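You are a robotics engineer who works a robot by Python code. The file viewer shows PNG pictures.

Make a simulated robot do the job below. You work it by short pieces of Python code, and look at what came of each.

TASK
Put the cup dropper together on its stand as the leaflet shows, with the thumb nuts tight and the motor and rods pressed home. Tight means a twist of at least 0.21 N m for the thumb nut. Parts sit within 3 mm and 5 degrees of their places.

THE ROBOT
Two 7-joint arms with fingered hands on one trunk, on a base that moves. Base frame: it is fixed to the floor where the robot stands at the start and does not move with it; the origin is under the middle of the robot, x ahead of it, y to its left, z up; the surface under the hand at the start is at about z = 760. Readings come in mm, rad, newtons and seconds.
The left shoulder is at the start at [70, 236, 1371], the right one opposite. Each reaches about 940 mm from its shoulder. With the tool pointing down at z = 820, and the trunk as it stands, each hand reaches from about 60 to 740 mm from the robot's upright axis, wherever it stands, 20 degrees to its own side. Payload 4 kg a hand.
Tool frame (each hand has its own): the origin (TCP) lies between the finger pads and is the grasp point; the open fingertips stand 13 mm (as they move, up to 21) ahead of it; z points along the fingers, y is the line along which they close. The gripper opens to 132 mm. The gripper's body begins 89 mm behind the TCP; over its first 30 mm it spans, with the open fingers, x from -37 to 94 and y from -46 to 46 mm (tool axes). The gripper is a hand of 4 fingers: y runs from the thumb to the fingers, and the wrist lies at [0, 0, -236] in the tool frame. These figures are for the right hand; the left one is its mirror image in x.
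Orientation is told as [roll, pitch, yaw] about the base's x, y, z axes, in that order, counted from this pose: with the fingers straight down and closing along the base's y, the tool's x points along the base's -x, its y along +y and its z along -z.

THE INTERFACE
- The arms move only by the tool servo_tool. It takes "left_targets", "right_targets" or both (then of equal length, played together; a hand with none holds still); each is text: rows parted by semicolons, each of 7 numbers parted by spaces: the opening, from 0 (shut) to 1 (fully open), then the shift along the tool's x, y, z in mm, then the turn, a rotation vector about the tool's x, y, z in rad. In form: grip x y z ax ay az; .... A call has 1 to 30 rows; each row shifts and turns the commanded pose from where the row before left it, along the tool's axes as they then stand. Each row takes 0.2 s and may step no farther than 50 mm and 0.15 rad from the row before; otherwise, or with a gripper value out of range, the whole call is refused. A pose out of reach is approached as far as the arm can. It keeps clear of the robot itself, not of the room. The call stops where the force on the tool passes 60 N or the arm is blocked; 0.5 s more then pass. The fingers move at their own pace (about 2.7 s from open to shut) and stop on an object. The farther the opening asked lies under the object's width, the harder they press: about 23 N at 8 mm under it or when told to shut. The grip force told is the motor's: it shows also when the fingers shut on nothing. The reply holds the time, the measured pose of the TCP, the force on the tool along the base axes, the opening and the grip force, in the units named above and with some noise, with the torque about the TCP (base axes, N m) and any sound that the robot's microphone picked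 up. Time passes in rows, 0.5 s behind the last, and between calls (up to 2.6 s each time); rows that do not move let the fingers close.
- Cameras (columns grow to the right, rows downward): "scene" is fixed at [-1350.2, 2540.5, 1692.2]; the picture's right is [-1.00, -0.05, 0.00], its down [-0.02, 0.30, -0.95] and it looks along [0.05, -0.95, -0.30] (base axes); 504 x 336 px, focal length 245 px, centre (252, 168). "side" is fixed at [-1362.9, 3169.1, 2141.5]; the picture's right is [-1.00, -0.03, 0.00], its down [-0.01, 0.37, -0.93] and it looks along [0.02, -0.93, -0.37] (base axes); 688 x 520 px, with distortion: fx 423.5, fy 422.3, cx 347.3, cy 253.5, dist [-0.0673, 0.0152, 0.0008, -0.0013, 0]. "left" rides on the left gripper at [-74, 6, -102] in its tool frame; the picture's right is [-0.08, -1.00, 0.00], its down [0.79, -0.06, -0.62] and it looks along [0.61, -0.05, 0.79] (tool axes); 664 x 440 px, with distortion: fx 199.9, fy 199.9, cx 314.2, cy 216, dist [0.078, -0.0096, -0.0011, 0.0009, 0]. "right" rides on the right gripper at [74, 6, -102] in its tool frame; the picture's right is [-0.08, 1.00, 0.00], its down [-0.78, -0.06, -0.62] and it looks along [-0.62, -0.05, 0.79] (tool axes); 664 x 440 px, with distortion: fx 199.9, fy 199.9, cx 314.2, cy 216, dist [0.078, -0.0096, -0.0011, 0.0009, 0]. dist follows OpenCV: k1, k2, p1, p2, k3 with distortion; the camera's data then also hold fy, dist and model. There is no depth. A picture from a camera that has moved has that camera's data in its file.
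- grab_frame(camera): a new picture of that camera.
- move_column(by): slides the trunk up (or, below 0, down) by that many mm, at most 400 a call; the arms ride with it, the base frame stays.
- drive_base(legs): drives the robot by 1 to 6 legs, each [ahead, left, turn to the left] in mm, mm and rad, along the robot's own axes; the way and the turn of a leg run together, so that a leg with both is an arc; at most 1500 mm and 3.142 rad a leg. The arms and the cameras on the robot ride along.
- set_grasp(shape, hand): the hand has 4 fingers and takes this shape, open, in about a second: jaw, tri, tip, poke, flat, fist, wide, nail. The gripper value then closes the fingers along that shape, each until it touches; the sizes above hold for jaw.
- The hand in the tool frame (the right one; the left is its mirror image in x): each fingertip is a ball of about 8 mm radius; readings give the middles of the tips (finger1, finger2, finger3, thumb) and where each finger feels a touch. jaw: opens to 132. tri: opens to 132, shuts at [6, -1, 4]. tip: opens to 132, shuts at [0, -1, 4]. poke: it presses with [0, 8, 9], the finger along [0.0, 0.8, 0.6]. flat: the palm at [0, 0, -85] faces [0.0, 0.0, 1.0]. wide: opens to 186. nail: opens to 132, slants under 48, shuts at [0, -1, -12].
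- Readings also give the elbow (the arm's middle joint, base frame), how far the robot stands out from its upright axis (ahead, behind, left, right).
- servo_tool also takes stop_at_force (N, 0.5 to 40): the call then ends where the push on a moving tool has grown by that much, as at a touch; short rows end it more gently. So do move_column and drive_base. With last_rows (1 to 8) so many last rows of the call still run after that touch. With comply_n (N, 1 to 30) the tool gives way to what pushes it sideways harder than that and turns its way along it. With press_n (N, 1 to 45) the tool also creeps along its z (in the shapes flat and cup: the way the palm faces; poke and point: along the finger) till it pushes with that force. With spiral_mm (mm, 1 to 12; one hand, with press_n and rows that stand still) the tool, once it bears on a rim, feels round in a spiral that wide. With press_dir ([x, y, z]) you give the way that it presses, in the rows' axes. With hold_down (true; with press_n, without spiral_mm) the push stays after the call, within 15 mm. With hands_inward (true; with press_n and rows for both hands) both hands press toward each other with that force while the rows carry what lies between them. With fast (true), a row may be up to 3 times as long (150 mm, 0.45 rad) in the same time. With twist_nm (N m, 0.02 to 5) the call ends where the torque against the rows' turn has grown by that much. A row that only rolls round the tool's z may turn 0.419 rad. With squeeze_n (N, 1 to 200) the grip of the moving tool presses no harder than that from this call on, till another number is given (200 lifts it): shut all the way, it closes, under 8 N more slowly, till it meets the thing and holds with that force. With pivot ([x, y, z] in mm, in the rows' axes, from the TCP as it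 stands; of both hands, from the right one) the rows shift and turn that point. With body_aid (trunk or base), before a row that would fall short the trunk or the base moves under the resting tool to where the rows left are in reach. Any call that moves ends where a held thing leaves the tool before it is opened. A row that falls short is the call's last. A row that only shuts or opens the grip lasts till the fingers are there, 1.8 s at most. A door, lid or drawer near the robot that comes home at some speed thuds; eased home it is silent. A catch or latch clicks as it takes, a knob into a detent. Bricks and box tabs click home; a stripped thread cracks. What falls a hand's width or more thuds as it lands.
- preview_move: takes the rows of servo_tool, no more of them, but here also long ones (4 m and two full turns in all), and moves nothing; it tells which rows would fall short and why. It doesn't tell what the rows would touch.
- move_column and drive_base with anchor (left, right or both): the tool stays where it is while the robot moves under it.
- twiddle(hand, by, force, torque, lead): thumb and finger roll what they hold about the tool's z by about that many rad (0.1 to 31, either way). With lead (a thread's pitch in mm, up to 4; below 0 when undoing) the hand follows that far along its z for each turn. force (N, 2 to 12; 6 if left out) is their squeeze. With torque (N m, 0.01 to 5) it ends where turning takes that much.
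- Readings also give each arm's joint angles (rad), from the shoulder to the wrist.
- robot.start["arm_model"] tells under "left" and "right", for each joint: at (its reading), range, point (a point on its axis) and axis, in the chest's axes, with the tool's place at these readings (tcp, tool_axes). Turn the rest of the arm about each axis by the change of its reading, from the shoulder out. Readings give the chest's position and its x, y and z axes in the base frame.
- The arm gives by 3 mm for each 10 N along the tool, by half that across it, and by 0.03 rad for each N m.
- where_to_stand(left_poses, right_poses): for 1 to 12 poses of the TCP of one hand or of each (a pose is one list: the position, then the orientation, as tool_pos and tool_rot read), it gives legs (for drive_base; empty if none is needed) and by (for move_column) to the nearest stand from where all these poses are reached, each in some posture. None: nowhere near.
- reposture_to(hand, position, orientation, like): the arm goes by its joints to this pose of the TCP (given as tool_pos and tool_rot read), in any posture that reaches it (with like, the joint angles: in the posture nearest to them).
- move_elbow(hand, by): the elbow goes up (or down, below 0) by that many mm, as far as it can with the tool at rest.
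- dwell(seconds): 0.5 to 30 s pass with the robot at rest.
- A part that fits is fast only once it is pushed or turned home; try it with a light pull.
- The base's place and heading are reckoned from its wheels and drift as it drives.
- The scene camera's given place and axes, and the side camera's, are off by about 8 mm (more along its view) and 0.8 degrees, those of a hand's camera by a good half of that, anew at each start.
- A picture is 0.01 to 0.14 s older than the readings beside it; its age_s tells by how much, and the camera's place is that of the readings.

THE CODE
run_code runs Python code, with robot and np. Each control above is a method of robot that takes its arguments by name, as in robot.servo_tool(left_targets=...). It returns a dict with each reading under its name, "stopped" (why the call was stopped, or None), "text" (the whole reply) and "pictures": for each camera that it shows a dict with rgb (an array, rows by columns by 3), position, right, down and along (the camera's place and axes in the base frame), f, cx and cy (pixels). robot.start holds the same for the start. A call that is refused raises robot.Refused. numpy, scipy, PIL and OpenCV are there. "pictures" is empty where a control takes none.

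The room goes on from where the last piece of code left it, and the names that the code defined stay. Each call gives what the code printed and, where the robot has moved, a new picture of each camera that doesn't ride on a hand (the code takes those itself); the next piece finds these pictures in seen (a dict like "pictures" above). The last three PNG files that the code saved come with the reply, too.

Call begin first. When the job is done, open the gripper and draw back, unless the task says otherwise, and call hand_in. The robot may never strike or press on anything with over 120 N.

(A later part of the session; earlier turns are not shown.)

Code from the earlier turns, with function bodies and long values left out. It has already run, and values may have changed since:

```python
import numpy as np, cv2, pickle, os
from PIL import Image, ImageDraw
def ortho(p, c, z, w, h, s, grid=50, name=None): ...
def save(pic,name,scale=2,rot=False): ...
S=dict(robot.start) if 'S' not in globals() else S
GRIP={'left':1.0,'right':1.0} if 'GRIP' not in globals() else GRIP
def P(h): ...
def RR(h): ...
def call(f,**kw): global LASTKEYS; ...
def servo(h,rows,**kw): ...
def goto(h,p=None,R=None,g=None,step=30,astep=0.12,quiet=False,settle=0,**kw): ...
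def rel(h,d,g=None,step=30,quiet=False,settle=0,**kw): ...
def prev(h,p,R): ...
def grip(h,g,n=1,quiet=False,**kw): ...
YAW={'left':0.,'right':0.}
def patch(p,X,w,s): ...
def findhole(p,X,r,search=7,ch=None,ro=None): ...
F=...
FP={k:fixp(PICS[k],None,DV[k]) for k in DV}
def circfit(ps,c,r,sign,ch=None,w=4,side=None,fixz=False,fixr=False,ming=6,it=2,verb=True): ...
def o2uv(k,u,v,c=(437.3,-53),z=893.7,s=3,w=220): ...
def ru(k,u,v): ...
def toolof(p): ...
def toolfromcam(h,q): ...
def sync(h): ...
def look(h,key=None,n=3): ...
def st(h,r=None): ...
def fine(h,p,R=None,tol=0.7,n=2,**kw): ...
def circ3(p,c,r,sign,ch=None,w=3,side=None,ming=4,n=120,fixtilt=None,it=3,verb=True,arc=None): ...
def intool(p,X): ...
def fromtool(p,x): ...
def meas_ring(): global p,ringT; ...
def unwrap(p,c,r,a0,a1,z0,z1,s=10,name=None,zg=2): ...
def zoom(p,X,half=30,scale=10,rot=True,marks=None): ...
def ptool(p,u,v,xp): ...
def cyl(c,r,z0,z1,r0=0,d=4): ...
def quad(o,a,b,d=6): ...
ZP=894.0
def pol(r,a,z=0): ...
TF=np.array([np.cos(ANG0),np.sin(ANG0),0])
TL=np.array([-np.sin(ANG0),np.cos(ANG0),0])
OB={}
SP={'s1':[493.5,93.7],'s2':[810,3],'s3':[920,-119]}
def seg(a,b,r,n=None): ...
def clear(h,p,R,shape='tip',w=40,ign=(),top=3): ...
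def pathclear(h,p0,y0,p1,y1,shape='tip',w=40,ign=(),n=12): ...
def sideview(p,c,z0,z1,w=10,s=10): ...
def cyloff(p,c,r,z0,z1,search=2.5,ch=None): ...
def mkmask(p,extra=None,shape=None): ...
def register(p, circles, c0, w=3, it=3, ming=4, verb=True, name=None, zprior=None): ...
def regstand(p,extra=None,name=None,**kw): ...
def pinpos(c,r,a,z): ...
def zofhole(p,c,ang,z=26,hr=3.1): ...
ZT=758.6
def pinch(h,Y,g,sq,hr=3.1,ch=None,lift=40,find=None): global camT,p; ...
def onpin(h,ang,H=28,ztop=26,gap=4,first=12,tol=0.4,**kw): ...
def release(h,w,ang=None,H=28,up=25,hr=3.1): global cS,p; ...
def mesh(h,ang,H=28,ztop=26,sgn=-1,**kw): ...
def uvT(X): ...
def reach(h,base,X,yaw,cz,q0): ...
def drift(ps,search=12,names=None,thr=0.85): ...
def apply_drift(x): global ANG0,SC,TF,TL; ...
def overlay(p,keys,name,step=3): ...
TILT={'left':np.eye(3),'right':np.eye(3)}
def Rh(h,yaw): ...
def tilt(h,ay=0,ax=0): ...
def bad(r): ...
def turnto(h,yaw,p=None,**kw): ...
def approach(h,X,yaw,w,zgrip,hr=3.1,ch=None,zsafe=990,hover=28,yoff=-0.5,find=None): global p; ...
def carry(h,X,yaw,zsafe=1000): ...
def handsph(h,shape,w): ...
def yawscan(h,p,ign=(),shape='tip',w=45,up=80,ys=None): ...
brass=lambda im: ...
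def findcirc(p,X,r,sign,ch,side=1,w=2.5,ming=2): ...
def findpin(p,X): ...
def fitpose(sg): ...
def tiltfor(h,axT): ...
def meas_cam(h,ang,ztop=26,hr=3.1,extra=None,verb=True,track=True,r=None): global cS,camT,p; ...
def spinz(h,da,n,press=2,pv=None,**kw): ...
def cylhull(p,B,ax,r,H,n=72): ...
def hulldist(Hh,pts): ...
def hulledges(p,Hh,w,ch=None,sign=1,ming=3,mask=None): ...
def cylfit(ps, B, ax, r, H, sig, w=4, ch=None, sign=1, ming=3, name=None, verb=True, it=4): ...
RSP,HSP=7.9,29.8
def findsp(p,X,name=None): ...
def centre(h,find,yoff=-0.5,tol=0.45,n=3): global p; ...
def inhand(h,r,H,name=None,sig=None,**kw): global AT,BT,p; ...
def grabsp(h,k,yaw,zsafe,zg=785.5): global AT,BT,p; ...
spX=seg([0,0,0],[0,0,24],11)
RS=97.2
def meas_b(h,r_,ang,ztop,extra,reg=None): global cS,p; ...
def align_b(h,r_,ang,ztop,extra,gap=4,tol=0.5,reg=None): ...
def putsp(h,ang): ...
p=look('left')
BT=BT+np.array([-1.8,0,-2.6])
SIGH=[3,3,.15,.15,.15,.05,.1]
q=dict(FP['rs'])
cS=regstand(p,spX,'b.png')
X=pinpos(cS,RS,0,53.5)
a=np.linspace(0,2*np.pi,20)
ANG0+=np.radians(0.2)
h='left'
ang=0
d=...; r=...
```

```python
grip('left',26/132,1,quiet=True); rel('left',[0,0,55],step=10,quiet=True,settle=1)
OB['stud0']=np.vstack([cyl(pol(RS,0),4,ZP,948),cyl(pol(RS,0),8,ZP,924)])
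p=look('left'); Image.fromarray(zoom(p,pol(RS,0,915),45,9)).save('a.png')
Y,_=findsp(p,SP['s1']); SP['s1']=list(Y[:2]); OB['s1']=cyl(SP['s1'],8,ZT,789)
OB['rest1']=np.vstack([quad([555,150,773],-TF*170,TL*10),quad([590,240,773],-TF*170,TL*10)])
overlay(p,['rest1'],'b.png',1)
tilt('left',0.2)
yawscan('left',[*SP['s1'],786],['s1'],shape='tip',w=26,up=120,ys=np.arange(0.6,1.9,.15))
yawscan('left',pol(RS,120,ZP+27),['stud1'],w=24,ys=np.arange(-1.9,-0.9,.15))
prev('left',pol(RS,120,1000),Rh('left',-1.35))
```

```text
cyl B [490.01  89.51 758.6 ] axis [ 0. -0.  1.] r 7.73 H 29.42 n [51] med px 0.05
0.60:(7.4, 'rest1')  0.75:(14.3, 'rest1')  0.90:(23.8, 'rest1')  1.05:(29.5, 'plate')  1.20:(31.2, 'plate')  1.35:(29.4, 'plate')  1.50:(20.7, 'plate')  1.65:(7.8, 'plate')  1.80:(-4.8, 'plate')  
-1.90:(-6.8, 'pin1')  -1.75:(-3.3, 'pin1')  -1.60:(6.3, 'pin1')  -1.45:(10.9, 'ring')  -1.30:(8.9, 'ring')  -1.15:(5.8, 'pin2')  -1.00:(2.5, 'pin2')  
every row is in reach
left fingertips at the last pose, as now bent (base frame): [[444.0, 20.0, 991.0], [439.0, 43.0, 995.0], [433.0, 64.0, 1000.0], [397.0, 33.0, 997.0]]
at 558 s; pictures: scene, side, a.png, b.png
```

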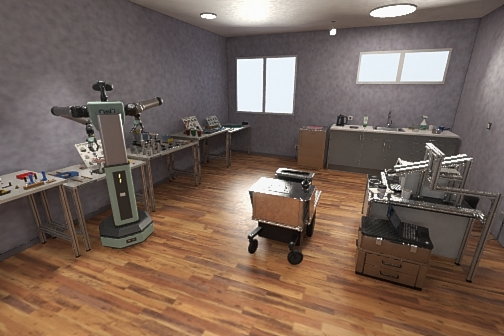

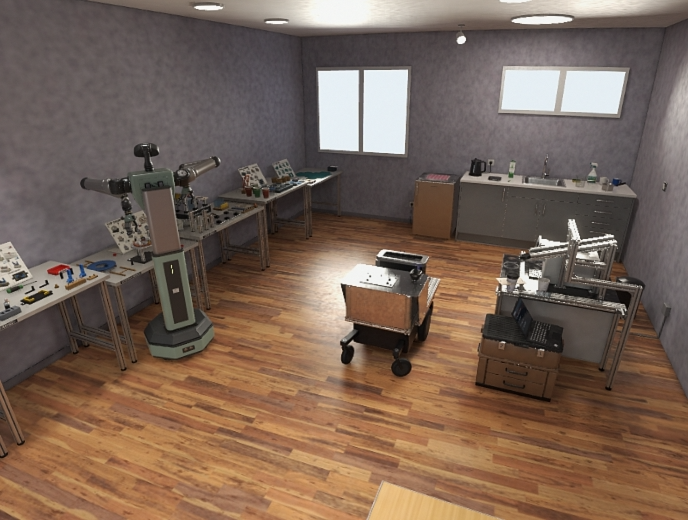

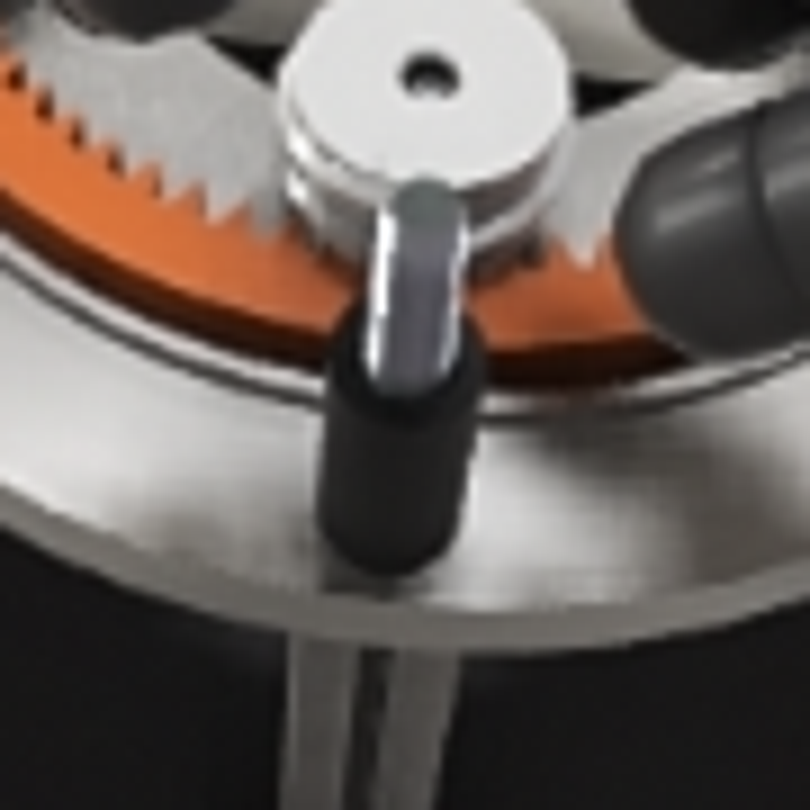

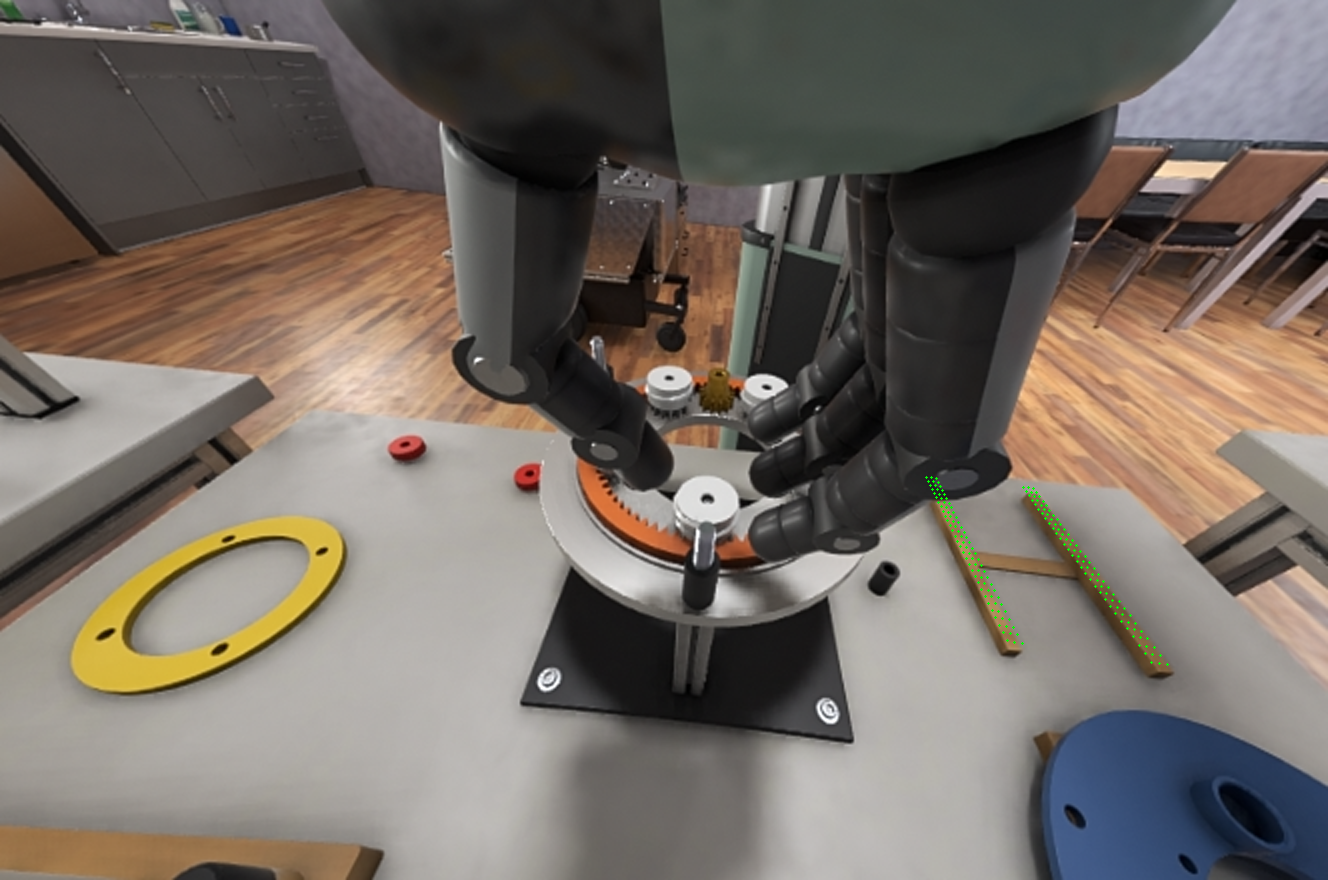

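```python
turnto('left',0.6,[620,40,990],quiet=True)
call('set_grasp',shape='tip',hand='left'); grip('left',26/132,2,quiet=True)
turnto('left',1.2,[600,120,870],quiet=True)
print([clear('left',P('left')*(1-t)+np.array([*SP['s1'],820])*t,Rh('left',1.2),'tip',26,['s1'],1) for t in np.linspace(0,1,5)])
prev('left',[*SP['s1'],786],Rh('left',1.2))
turnto('left',1.2,[SP['s1'][0]+5,SP['s1'][1]+12,825],quiet=True,step=15)
grabsp('left','s1',1.2,812,zg=786)
```

```text
[[(72.0, 'cover')], [(63.5, 'cover')], [(60.9, 'plate')], [(48.7, 'plate')], [(38.2, 'plate')]]
every row is in reach
left fingertips at the last pose, as now bent (base frame): [[402.0, 150.0, 794.0], [469.0, 96.0, 781.0], [387.0, 107.0, 803.0], [510.0, 80.0, 783.0]]
cyl B [490.67  87.33 758.6 ] axis [-0.  0.  1.] r 7.81 H 29.28 n [103] med px 0.08
seen [490.666  87.329 788.4  ] q 1.00
l t=572 pos [490.4  88.3 787. ] rpy [-0.006  0.203  1.205] F [ 0.5  0.6 -0.6] M [ 0.04  0.   -0.01] w 26.5 ff 0.1  
cyl B [491.01  86.7  758.6 ] axis [-0.  0.  1.] r 8.01 H 27.22 n [113] med px 0.08
part - pinch point [-0.6  -2.06  5.07] in tool [ 3.11 -0.71 -0.04] q 1.00
cyl B [491.01  86.7  758.6 ] axis [-0.  0.  1.] r 8.01 H 27.21 n [113] med px 0.08
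offset in tool [ 2.09 -0.17  0.43]
cyl B [490.85  88.44 758.6 ] axis [ 0. -0.  1.] r 7.89 H 26.69 n [113] med px 0.13
offset in tool [-0.76 -0.22 -0.15]
cyl B [490.82  88.37 758.6 ] axis [-0.  0.  1.] r 7.88 H 26.77 n [114] med px 0.08
offset in tool [-0.39 -0.04 -0.08]
l t=575 pos [489.5  88.9 786.7] rpy [-0.006  0.203  1.205] F [ 1.1 -1.   0. ] M [ 0.   -0.01  0.  ] w 8.4 ff 4.5  {'left_touch': [None, [0.0, 6.9, 5.0], None, [1.3, -8.2, 4.3]], 'left_mean force': [0.06, -0.04, 0.41]}
in hand: bottom [-4.88 -1.27 27.2 ] top [ 0.52 -0.81 -2.1 ] axis [ 0.181  0.015 -0.983] world axis [-0.012  0.025  1.   ]
l t=577 pos [490.2  88.4 825.7] rpy [-0.006  0.203  1.205] F [ 0.6 -0.3 -1. ] M [-0.02  0.01  0.02] w 8.4 ff 5.5  {'left_touch': [None, [-1.2, 6.2, 5.7], None, [1.1, -9.2, 4.1]]}
in hand: bottom [-4.66 -1.48 27.66] top [ 0.77 -0.79 -1.63] axis [ 0.182  0.023 -0.983] world axis [-0.021  0.029  0.999]
at 577 s; pictures: scene, side, a.png
```

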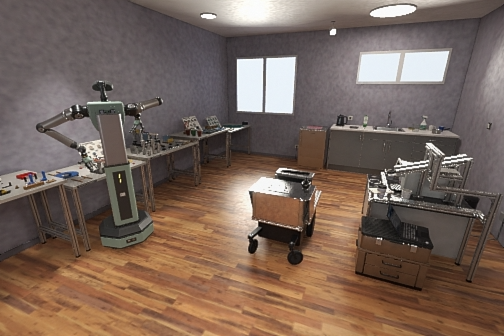

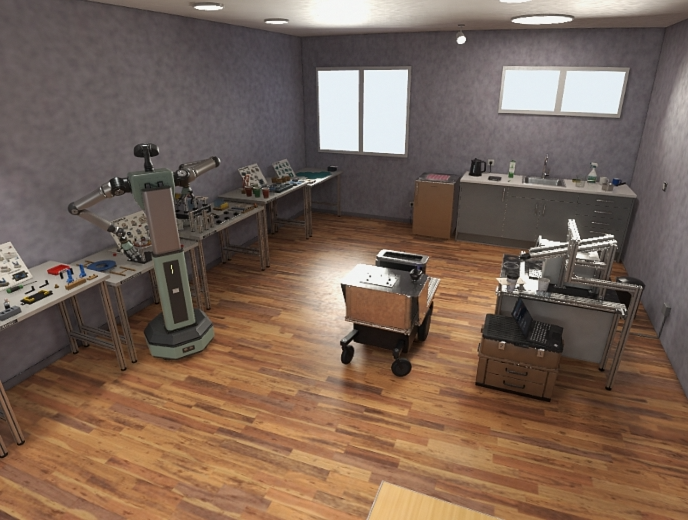

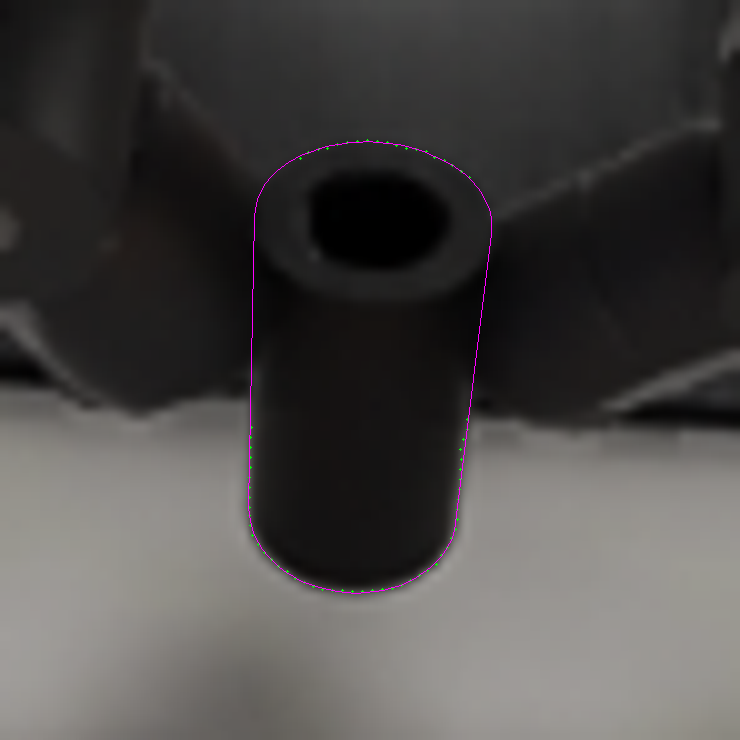

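```python
del OB['s1']
goto('left',[600,110,880],quiet=True,step=20); 
inhand('left',RSP,HSP,sig=SIGH); tiltfor('left',AT)
turnto('left',0.3,[620,40,1010],quiet=True)
turnto('left',-1.4,[500,10,1005],quiet=True)
turnto('left',-1.4,pol(RS,120,1000),settle=1); print(S['left_joint angles'])
inhand('left',RSP,HSP,'a.png',sig=SIGH)
cS=regstand(p,spX,'b.png'); X=pinpos(cS,RS,120,53.5); print(X-fromtool(p,BT), cyloff(p,X,4,cS[2]+4,cS[2]+26))
```

```text
in hand: bottom [-3.91 -1.55 27.82] top [-3.31 -1.1  -1.97] axis [ 0.02   0.015 -1.   ] world axis [0.045 0.176 0.983]
tilt [-0.015  0.02   0.   ] [ 0. -0.  1.]
l t=585 pos [ 463.2   21.7 1000.3] rpy [ 0.015  0.022 -1.404] F [ 0.4 -0.3  0.6] M [ 0.01  0.03 -0.03] w 8.3 ff 5.0  {'left_touch': [None, [0.8, 6.0, 5.2], None, [1.1, -8.9, 3.8]], 'left hand out of reach, approached as far as the arm can': 'row 2 (row 2: joint 4, 5 at its end (1 is at the shoulder); short by 20.0 mm and 0.0 rad)'}
l t=585 pos [ 463.2   21.7 1000.3] rpy [ 0.015  0.022 -1.404] F [ 0.4 -0.3  0.6] M [ 0.01  0.03 -0.03] w 8.3 ff 5.0  {'left_touch': [None, [0.8, 6.0, 5.2], None, [1.1, -8.9, 3.8]], 'left hand out of reach, approached as far as the arm can': 'row 2 (row 2: joint 4, 5 at its end (1 is at the shoulder); short by 20.0 mm and 0.0 rad)'}
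Traceback (most recent call last):
  File "code95", line 7, in <module>
    turnto('left',-1.4,pol(RS,120,1000),settle=1); print(S['left_joint angles'])
    ~~~~~~^^^^^^^^^^^^^^^^^^^^^^^^^^^^^^^^^^^^^^^
  File "code66", line 15, in turnto
    YAW[h]+=(S[h+'_tool_rot'][2]-YAW[h]+np.pi)%(2*np.pi)-np.pi; st(h); raise RuntimeError('turnto fell short')
                                                                       ^^^^^^^^^^^^^^^^^^^^^^^^^^^^^^^^^^^^^^^
RuntimeError: turnto fell short
at 585 s; pictures: scene, side
```

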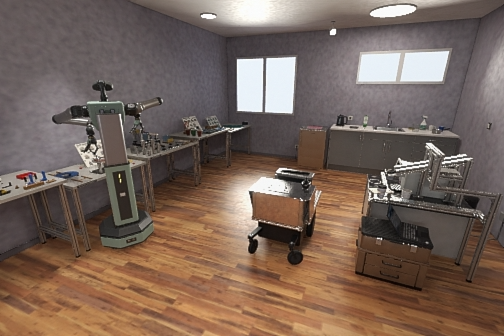

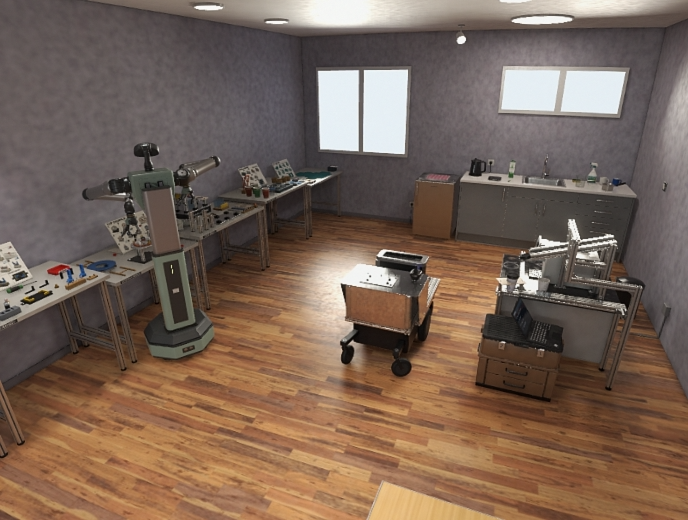

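```python
import inspect
print(st('left')); print(st('right'))
print(BT,AT,TILT,YAW,GRIP)
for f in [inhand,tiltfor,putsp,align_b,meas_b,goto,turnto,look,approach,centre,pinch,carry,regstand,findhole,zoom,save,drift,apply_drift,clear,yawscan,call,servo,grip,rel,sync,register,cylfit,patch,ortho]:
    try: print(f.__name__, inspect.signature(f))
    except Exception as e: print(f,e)
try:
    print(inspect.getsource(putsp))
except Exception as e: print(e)
print({k:v for k,v in S.items() if k not in('pictures','text')})
```

```text
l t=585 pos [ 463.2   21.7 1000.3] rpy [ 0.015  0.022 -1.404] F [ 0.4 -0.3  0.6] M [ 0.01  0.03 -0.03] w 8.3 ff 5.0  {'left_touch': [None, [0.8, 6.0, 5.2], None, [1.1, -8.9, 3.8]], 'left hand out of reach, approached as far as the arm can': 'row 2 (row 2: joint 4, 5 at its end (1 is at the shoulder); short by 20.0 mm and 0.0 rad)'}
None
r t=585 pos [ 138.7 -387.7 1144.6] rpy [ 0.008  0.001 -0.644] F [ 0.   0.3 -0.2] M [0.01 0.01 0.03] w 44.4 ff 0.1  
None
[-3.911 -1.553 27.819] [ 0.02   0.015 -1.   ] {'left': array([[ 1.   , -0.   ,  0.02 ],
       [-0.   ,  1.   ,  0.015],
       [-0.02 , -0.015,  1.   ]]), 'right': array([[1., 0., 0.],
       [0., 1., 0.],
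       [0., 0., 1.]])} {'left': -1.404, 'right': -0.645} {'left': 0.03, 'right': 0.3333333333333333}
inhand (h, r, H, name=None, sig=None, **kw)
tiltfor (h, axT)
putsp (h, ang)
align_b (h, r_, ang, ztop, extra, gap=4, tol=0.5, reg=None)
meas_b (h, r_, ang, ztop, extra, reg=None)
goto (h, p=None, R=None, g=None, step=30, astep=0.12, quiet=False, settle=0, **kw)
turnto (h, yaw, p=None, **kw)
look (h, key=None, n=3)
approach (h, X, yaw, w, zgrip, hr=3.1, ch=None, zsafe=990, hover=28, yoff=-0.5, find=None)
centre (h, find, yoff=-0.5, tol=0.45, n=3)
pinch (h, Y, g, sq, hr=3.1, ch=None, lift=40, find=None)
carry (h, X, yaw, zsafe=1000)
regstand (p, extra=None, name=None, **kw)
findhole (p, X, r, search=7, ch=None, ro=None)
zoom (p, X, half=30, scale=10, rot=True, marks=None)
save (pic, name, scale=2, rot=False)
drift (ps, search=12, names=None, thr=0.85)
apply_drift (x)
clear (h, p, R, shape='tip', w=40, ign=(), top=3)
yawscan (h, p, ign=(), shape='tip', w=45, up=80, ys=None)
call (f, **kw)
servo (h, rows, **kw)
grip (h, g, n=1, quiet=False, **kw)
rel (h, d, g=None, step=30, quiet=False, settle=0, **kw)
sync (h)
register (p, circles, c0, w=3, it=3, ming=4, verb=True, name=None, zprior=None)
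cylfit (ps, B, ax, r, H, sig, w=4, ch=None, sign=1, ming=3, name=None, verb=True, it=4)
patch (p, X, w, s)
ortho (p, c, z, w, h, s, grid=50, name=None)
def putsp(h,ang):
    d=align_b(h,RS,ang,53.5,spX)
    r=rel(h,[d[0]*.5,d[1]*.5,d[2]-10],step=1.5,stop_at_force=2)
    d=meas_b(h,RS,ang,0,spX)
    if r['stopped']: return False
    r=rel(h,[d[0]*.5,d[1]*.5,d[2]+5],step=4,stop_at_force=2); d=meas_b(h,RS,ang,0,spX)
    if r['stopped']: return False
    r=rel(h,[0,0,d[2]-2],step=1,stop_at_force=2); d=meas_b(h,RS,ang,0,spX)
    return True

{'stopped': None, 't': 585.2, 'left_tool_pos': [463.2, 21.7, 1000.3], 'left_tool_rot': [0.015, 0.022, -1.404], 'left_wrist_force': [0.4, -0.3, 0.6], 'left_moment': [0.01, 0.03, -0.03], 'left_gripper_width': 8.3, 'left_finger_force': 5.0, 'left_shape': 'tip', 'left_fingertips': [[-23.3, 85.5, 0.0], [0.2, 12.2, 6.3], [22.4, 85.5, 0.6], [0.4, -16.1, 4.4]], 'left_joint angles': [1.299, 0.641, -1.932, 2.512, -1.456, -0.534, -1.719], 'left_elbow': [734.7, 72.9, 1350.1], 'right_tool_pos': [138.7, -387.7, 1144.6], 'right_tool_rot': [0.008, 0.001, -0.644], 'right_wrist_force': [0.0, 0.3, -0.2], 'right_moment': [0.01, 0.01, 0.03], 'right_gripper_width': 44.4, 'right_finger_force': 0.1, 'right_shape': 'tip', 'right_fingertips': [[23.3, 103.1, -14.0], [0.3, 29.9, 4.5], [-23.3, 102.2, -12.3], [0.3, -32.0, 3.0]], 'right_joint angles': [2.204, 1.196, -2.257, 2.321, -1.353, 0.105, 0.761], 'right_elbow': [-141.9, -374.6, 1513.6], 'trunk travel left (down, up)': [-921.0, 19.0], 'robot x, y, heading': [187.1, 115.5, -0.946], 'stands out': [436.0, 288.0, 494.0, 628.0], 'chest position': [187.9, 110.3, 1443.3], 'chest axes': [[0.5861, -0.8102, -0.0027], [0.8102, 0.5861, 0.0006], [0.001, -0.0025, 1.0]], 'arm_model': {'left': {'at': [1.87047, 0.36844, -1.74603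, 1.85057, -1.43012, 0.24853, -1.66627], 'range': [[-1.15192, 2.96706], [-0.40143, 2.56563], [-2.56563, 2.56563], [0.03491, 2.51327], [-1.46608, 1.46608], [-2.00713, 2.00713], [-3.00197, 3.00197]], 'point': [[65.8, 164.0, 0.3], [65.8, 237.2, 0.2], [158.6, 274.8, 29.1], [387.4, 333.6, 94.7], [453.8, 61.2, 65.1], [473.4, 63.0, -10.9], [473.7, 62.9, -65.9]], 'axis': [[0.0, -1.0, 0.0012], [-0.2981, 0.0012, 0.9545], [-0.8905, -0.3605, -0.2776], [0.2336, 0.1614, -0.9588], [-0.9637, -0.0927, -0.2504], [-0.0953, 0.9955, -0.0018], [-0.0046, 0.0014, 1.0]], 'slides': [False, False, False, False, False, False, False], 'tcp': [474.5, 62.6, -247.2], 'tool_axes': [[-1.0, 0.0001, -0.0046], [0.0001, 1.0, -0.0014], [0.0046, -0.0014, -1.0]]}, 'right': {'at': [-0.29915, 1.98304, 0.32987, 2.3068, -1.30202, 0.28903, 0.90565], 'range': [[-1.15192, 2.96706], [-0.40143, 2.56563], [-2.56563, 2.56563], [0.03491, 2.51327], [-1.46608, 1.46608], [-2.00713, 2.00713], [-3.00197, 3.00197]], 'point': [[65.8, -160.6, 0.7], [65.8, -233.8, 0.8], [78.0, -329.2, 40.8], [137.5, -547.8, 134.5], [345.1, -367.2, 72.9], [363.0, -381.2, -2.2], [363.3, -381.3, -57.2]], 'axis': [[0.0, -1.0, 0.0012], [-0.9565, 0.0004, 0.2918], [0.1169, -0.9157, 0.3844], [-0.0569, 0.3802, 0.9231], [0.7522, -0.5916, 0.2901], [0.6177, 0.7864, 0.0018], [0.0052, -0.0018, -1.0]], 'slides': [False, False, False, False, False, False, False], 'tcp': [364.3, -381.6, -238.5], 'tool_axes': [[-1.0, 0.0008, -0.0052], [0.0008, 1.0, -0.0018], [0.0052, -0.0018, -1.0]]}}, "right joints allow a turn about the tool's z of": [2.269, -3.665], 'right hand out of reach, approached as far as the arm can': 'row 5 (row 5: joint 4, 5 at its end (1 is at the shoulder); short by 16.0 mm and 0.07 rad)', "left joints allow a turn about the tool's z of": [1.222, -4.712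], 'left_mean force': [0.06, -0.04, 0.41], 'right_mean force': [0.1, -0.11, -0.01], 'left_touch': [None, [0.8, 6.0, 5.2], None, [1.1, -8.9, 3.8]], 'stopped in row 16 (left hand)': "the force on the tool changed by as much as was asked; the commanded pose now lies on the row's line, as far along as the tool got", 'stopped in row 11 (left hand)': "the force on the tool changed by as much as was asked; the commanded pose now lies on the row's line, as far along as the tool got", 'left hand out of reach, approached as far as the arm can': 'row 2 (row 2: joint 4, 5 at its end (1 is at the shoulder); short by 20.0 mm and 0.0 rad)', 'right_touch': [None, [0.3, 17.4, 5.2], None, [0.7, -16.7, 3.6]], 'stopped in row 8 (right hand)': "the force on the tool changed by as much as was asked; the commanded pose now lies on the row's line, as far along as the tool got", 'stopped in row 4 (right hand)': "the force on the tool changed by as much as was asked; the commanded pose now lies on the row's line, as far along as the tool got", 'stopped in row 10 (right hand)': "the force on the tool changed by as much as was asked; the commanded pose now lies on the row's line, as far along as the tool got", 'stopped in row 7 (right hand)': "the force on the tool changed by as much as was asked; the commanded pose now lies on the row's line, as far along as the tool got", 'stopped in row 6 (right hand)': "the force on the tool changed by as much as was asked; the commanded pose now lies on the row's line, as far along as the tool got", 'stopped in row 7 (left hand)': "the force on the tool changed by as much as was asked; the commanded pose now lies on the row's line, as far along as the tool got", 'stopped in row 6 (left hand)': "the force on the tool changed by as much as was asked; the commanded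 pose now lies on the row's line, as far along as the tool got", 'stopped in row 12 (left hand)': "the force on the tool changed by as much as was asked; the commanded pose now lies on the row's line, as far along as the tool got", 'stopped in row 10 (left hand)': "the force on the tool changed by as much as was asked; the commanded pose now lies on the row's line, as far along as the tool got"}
at 585 s; pictures: none, as the robot has not moved
```

```python
print({k:np.round(v[0],1).tolist() for k,v in F.items()}); print({k:v.shape for k,v in OB.items()})
BT=np.array([-4.66,-1.48,27.66]); AT=np.array([0.182,0.023,-0.983])
inhand('left',RSP,HSP,'a.png',sig=SIGH)
save(p,'b.png',rot=True)
```

```text
{'n1': [297.3, -198.4, 774.6], 'n2': [225.7, -317.2, 774.2], 'n3': [743.3, -101.3, 774.6], 'y1': [310.1, -422.5, 765.6], 'y2': [341.6, -354.2, 765.3], 'y3': [409.8, -385.6, 765.5], 'y4': [378.4, -453.9, 765.4], 'b0': [637.8, 95.2, 782.6], 'b1': [697.7, 252.4, 783.5], 'b2': [804.2, 121.8, 783.0], 'b3': [664.8, 134.9, 782.7], 'b4': [691.5, 205.0, 783.2], 'b5': [735.0, 108.0, 782.9], 'b6': [761.8, 178.2, 783.0], 'm0': [488.5, -79.4, 922.0], 'm2': [399.7, -7.8, 922.0], 'm3': [374.6, -73.6, 922.0], 'm4': [429.4, -117.9, 922.0], 'pin': [824.3, -127.7, 786.6], 'm1': [470.3, -11.5, 922.0]}
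{'plate': (2409, 3), 'ring': (868, 3), 'stud0': (216, 3), 'leg0': (688, 3), 'stud1': (113, 3), 'leg1': (688, 3), 'stud2': (216, 3), 'leg2': (688, 3), 'pin0': (286, 3), 'pin1': (286, 3), 'pin2': (286, 3), 'pin3': (286, 3), 'pin4': (286, 3), 'pins': (203, 3), 'leaflet': (7048, 3), 'n1': (129, 3), 'n2': (129, 3), 'n3': (129, 3), 'cover': (2558, 3), 'yellow': (735, 3), 'motor': (437, 3), 'rod0': (367, 3), 'rod1': (367, 3), 'rod2': (367, 3), 'rod3': (367, 3), 'rack': (400, 3), 'tableL': (1364, 3), 'tableR': (1364, 3), 'wall': (4928, 3), 'rest2': (132, 3), 'rest1': (180, 3)}
in hand: bottom [-4.51 -1.84 27.66] top [ 0.57 -0.82 -1.69] axis [ 0.17   0.034 -0.985] world axis [-0.005  0.15   0.989]
at 585 s; pictures: a.png, b.png
```

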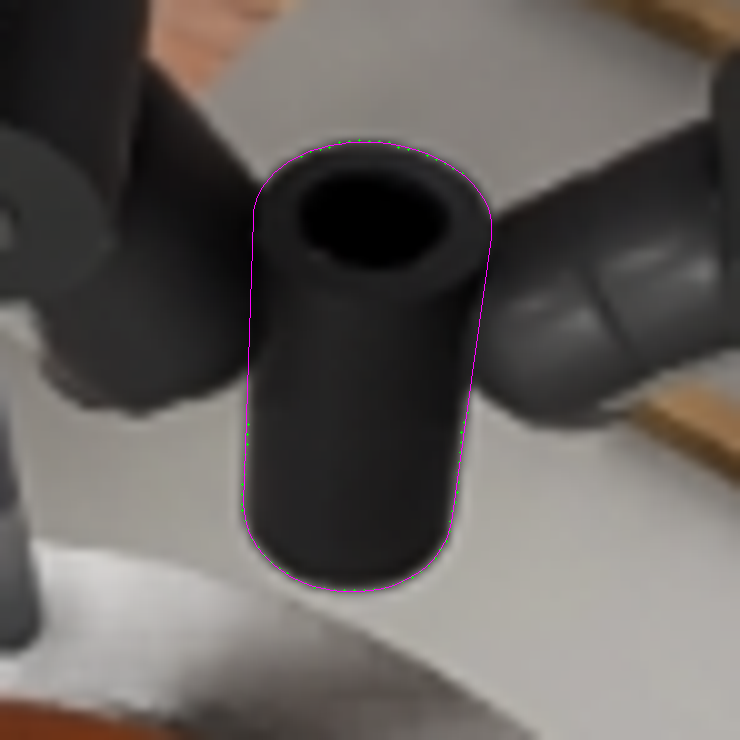

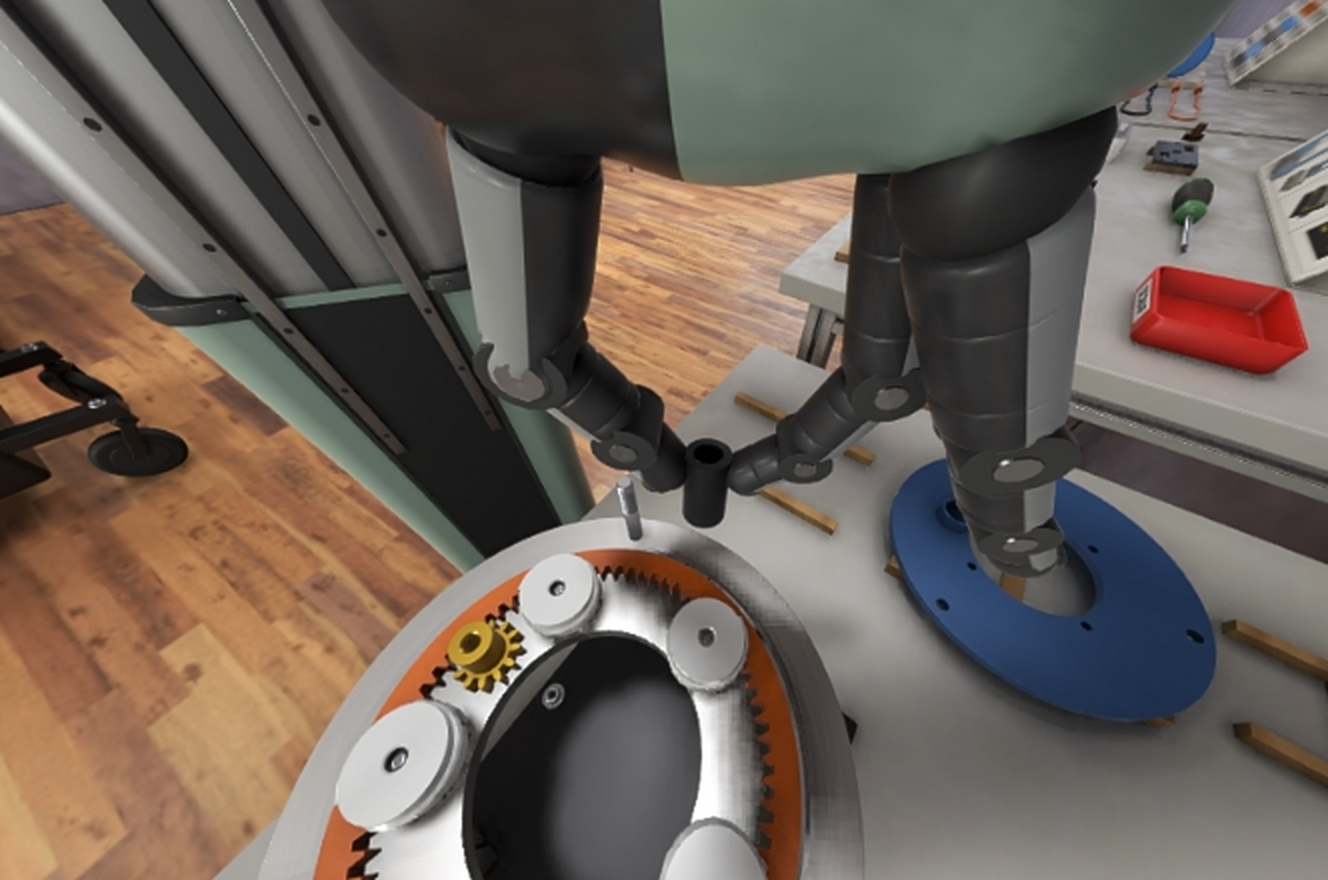

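```python
tiltfor('left',AT)
for yaw in (-1.45,-1.35,-1.25):
    R=Rh('left',yaw); X=pol(RS,120,ZP+53.5+22)-R@BT
    print(yaw,X.round(1)); print(prev('left',X,R))
    X2=pol(RS,120,ZP)-R@BT
    print(prev('left',X2,R)); print(clear('left',X2,R,'tip',26,('stud1',)))
```

```text
tilt [-0.034  0.171  0.   ] [ 0. -0.  1.]
-1.45 [418.   37.8 997.6]
every row is in reach
left fingertips at the last pose, as now bent (base frame): [[506.0, 25.0, 998.0], [429.0, 40.0, 993.0], [500.0, 70.0, 1006.0], [402.0, 36.0, 994.0]]
{'stopped': None, 'text': 'every row is in reach\nleft fingertips at the last pose, as now bent (base frame): [[506.0, 25.0, 998.0], [429.0, 40.0, 993.0], [500.0, 70.0, 1006.0], [402.0, 36.0, 994.0]]', 'every row is in reach': '', 'left fingertips at the last pose, as now bent (base frame)': [[506.0, 25.0, 998.0], [429.0, 40.0, 993.0], [500.0, 70.0, 1006.0], [402.0, 36.0, 994.0]], 'pictures': {}}
every row is in reach
left fingertips at the last pose, as now bent (base frame): [[506.0, 25.0, 922.0], [429.0, 40.0, 918.0], [500.0, 70.0, 930.0], [402.0, 36.0, 919.0]]
{'stopped': None, 'text': 'every row is in reach\nleft fingertips at the last pose, as now bent (base frame): [[506.0, 25.0, 922.0], [429.0, 40.0, 918.0], [500.0, 70.0, 930.0], [402.0, 36.0, 919.0]]', 'every row is in reach': '', 'left fingertips at the last pose, as now bent (base frame)': [[506.0, 25.0, 922.0], [429.0, 40.0, 918.0], [500.0, 70.0, 930.0], [402.0, 36.0, 919.0]], 'pictures': {}}
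[(11.3, 'ring'), (12.9, 'plate'), (13.9, 'pin2')]
-1.35 [418.   37.9 997.6]
every row is in reach
left fingertips at the last pose, as now bent (base frame): [[506.0, 34.0, 998.0], [429.0, 41.0, 993.0], [496.0, 78.0, 1006.0], [402.0, 35.0, 994.0]]
{'stopped': None, 'text': 'every row is in reach\nleft fingertips at the last pose, as now bent (base frame): [[506.0, 34.0, 998.0], [429.0, 41.0, 993.0], [496.0, 78.0, 1006.0], [402.0, 35.0, 994.0]]', 'every row is in reach': '', 'left fingertips at the last pose, as now bent (base frame)': [[506.0, 34.0, 998.0], [429.0, 41.0, 993.0], [496.0, 78.0, 1006.0], [402.0, 35.0, 994.0]], 'pictures': {}}
every row is in reach
left fingertips at the last pose, as now bent (base frame): [[506.0, 34.0, 922.0], [429.0, 41.0, 918.0], [496.0, 78.0, 930.0], [402.0, 35.0, 919.0]]
{'stopped': None, 'text': 'every row is in reach\nleft fingertips at the last pose, as now bent (base frame): [[506.0, 34.0, 922.0], [429.0, 41.0, 918.0], [496.0, 78.0, 930.0], [402.0, 35.0, 919.0]]', 'every row is in reach': '', 'left fingertips at the last pose, as now bent (base frame)': [[506.0, 34.0, 922.0], [429.0, 41.0, 918.0], [496.0, 78.0, 930.0], [402.0, 35.0, 919.0]], 'pictures': {}}
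[(9.6, 'ring'), (11.1, 'pin2'), (12.9, 'plate')]
-1.25 [418.   38.  997.6]
every row is in reach
left fingertips at the last pose, as now bent (base frame): [[506.0, 43.0, 998.0], [429.0, 42.0, 993.0], [492.0, 86.0, 1006.0], [402.0, 33.0, 994.0]]
{'stopped': None, 'text': 'every row is in reach\nleft fingertips at the last pose, as now bent (base frame): [[506.0, 43.0, 998.0], [429.0, 42.0, 993.0], [492.0, 86.0, 1006.0], [402.0, 33.0, 994.0]]', 'every row is in reach': '', 'left fingertips at the last pose, as now bent (base frame)': [[506.0, 43.0, 998.0], [429.0, 42.0, 993.0], [492.0, 86.0, 1006.0], [402.0, 33.0, 994.0]], 'pictures': {}}
every row is in reach
left fingertips at the last pose, as now bent (base frame): [[506.0, 43.0, 922.0], [429.0, 42.0, 918.0], [492.0, 86.0, 930.0], [402.0, 33.0, 919.0]]
{'stopped': None, 'text': 'every row is in reach\nleft fingertips at the last pose, as now bent (base frame): [[506.0, 43.0, 922.0], [429.0, 42.0, 918.0], [492.0, 86.0, 930.0], [402.0, 33.0, 919.0]]', 'every row is in reach': '', 'left fingertips at the last pose, as now bent (base frame)': [[506.0, 43.0, 922.0], [429.0, 42.0, 918.0], [492.0, 86.0, 930.0], [402.0, 33.0, 919.0]], 'pictures': {}}
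[(8.1, 'ring'), (8.4, 'pin2'), (12.9, 'plate')]
at 585 s; pictures: scene, side
```

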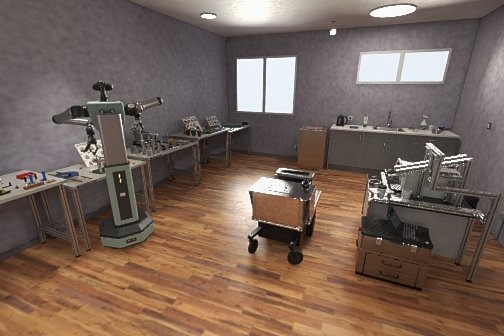

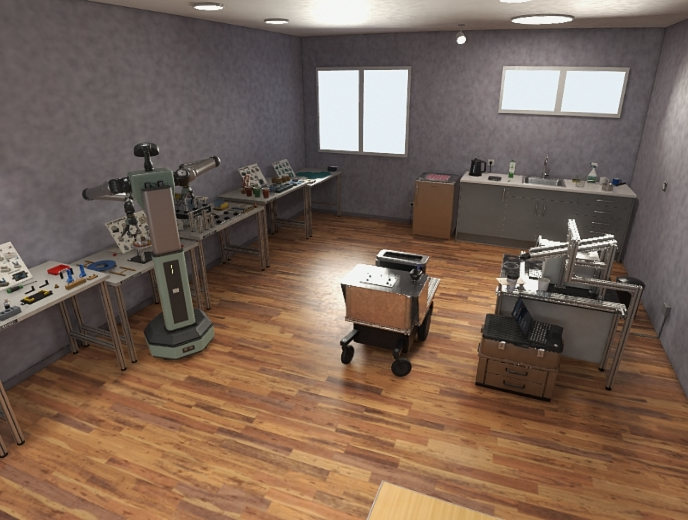

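```python
R=Rh('left',-1.42); YAW['left']=-1.42
sync('left'); r=goto('left',P('left'),R)
sync('left'); X=pol(RS,120,ZP+53.5+22)-R@BT
r=goto('left',X,R,step=15,settle=1); print(r['stopped'])
d=meas_b('left',RS,120,53.5,spX)
save(p,'b.png',rot=True)
Image.fromarray(zoom(p,pinpos(cS,RS,120,53.5),40,9,marks=np.array([pinpos(cS,RS,120,53.5),pinpos(cS,RS,120,0),fromtool(p,BT)]))).save('a.png')
```

```text
l t=586 pos [ 461.    21.4 1001. ] rpy [ 0.035  0.175 -1.416] F [-0.2  0.4 -0.9] M [0.01 0.03 0.05] w 8.3 ff 5.3  {'left_touch': [None, [0.5, 5.9, 5.1], None, [0.7, -8.9, 4.7]]}
l t=587 pos [418.9  35.7 996.2] rpy [ 0.037  0.172 -1.414] F [ 0.  -0.1 -1.2] M [-0.02  0.   -0.03] w 8.3 ff 5.0  {'left_touch': [None, [0.2, 5.3, 5.3], None, [0.8, -8.8, 4.2]]}
None
target - bottom [  0.94   1.74 -20.91] c [432.8 -56.6 893.2] rpy [ 0.036  0.173 -1.414]
at 587 s; pictures: scene, side, b.png, a.png
```

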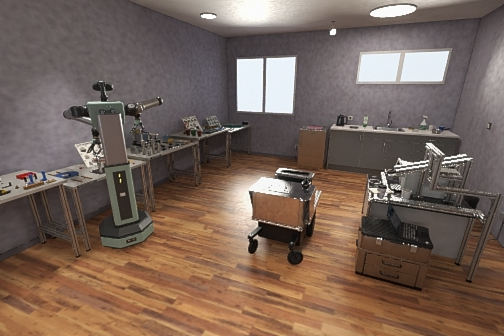

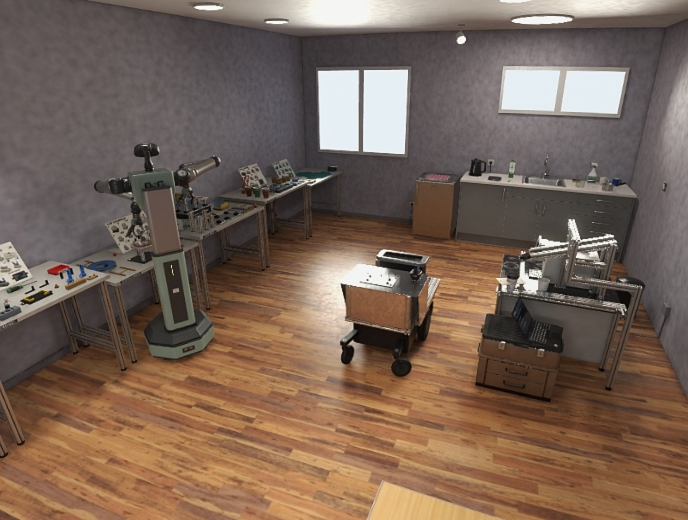

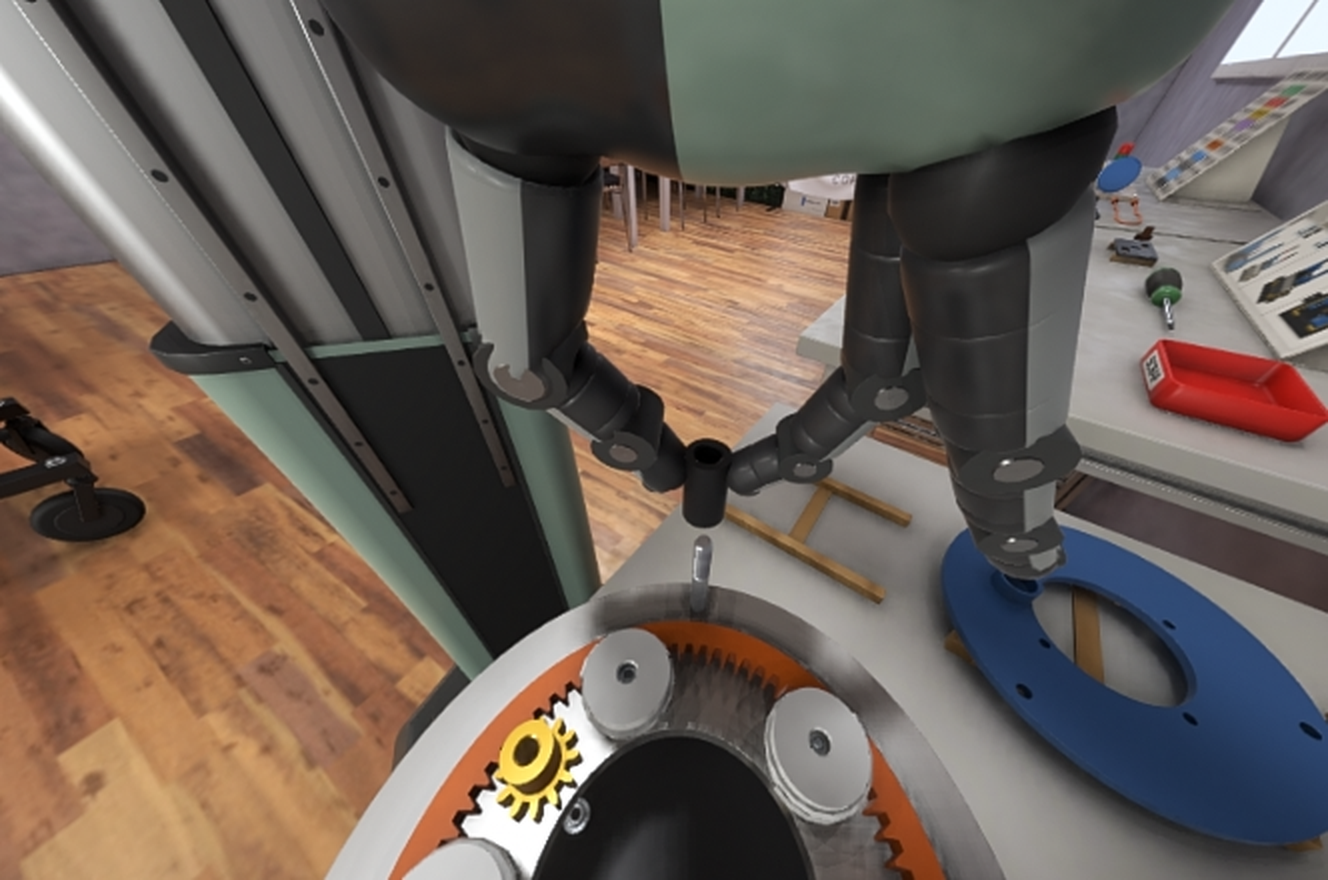

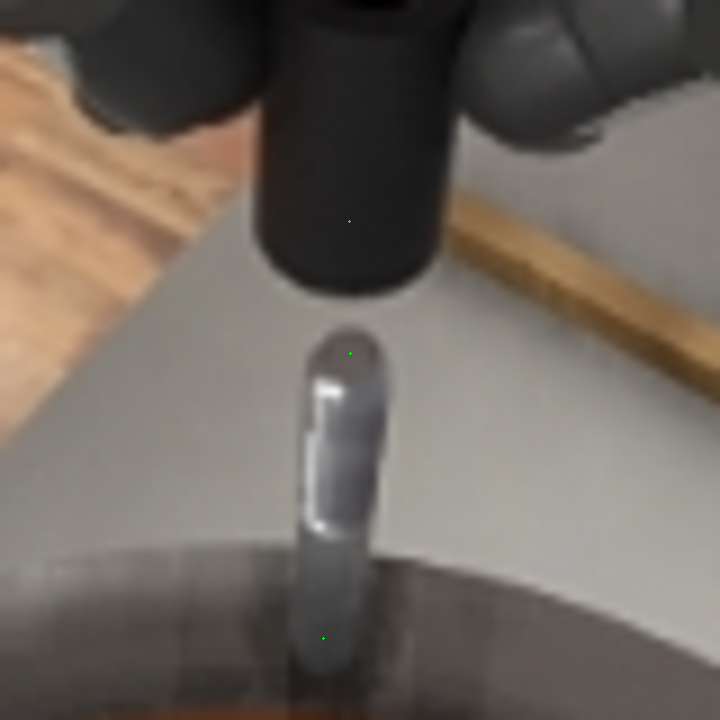

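```python
ok=putsp('left',120); print(ok)
save(p,'b.png',rot=True)
```

```text
target - bottom [  0.93   1.75 -20.92] c [432.8 -56.6 893.2] rpy [ 0.036  0.173 -1.414]
target - bottom [-0.99 -0.48 -3.59] c [433.4 -57.1 895.1] rpy [ 0.033  0.167 -1.415]
target - bottom [ 0.29  0.18 -3.3 ] c [434.6 -57.7 895.2] rpy [ 0.033  0.167 -1.416]
l t=592 pos [421.2  37.5 966.1] rpy [ 0.035  0.166 -1.416] F [-0.2  0.4 -0.5] M [ 0.03  0.02 -0.04] w 8.3 ff 5.0  {'left_touch': [None, [-0.2, 5.4, 5.1], None, [1.2, -8.4, 4.0]]}
target - bottom [ -0.45  -0.78 -43.64] c [433.6 -57.  894. ] rpy [ 0.034  0.167 -1.415]
l t=594 pos [419.2  38.5 927.1] rpy [ 0.035  0.166 -1.416] F [ 0.  -0.3  0.4] M [ 0.   -0.05  0.03] w 8.3 ff 5.6  {'left_touch': [None, [-0.7, 6.2, 5.1], None, [1.0, -9.0, 4.1]]}
target - bottom [ 0.36 -0.15 -4.57] c [433.5 -57.1 894. ] rpy [ 0.033  0.167 -1.414]
l t=596 pos [419.6  37.1 921.4] rpy [ 0.035  0.166 -1.416] F [0.4 0.1 1.3] M [0. 0. 0.] w 8.3 ff 5.0 | STOP: stopped in row 7 (left hand): the force on the tool changed by as much as was asked; the commanded pose now li {'left_touch': [None, [0.1, 6.2, 4.7], None, [0.6, -8.7, 4.0]]}
target - bottom [0.45 0.35 0.89] c [433.1 -57.3 892.9] rpy [ 0.035  0.166 -1.415]
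True
at 596 s; pictures: scene, side, b.png
```

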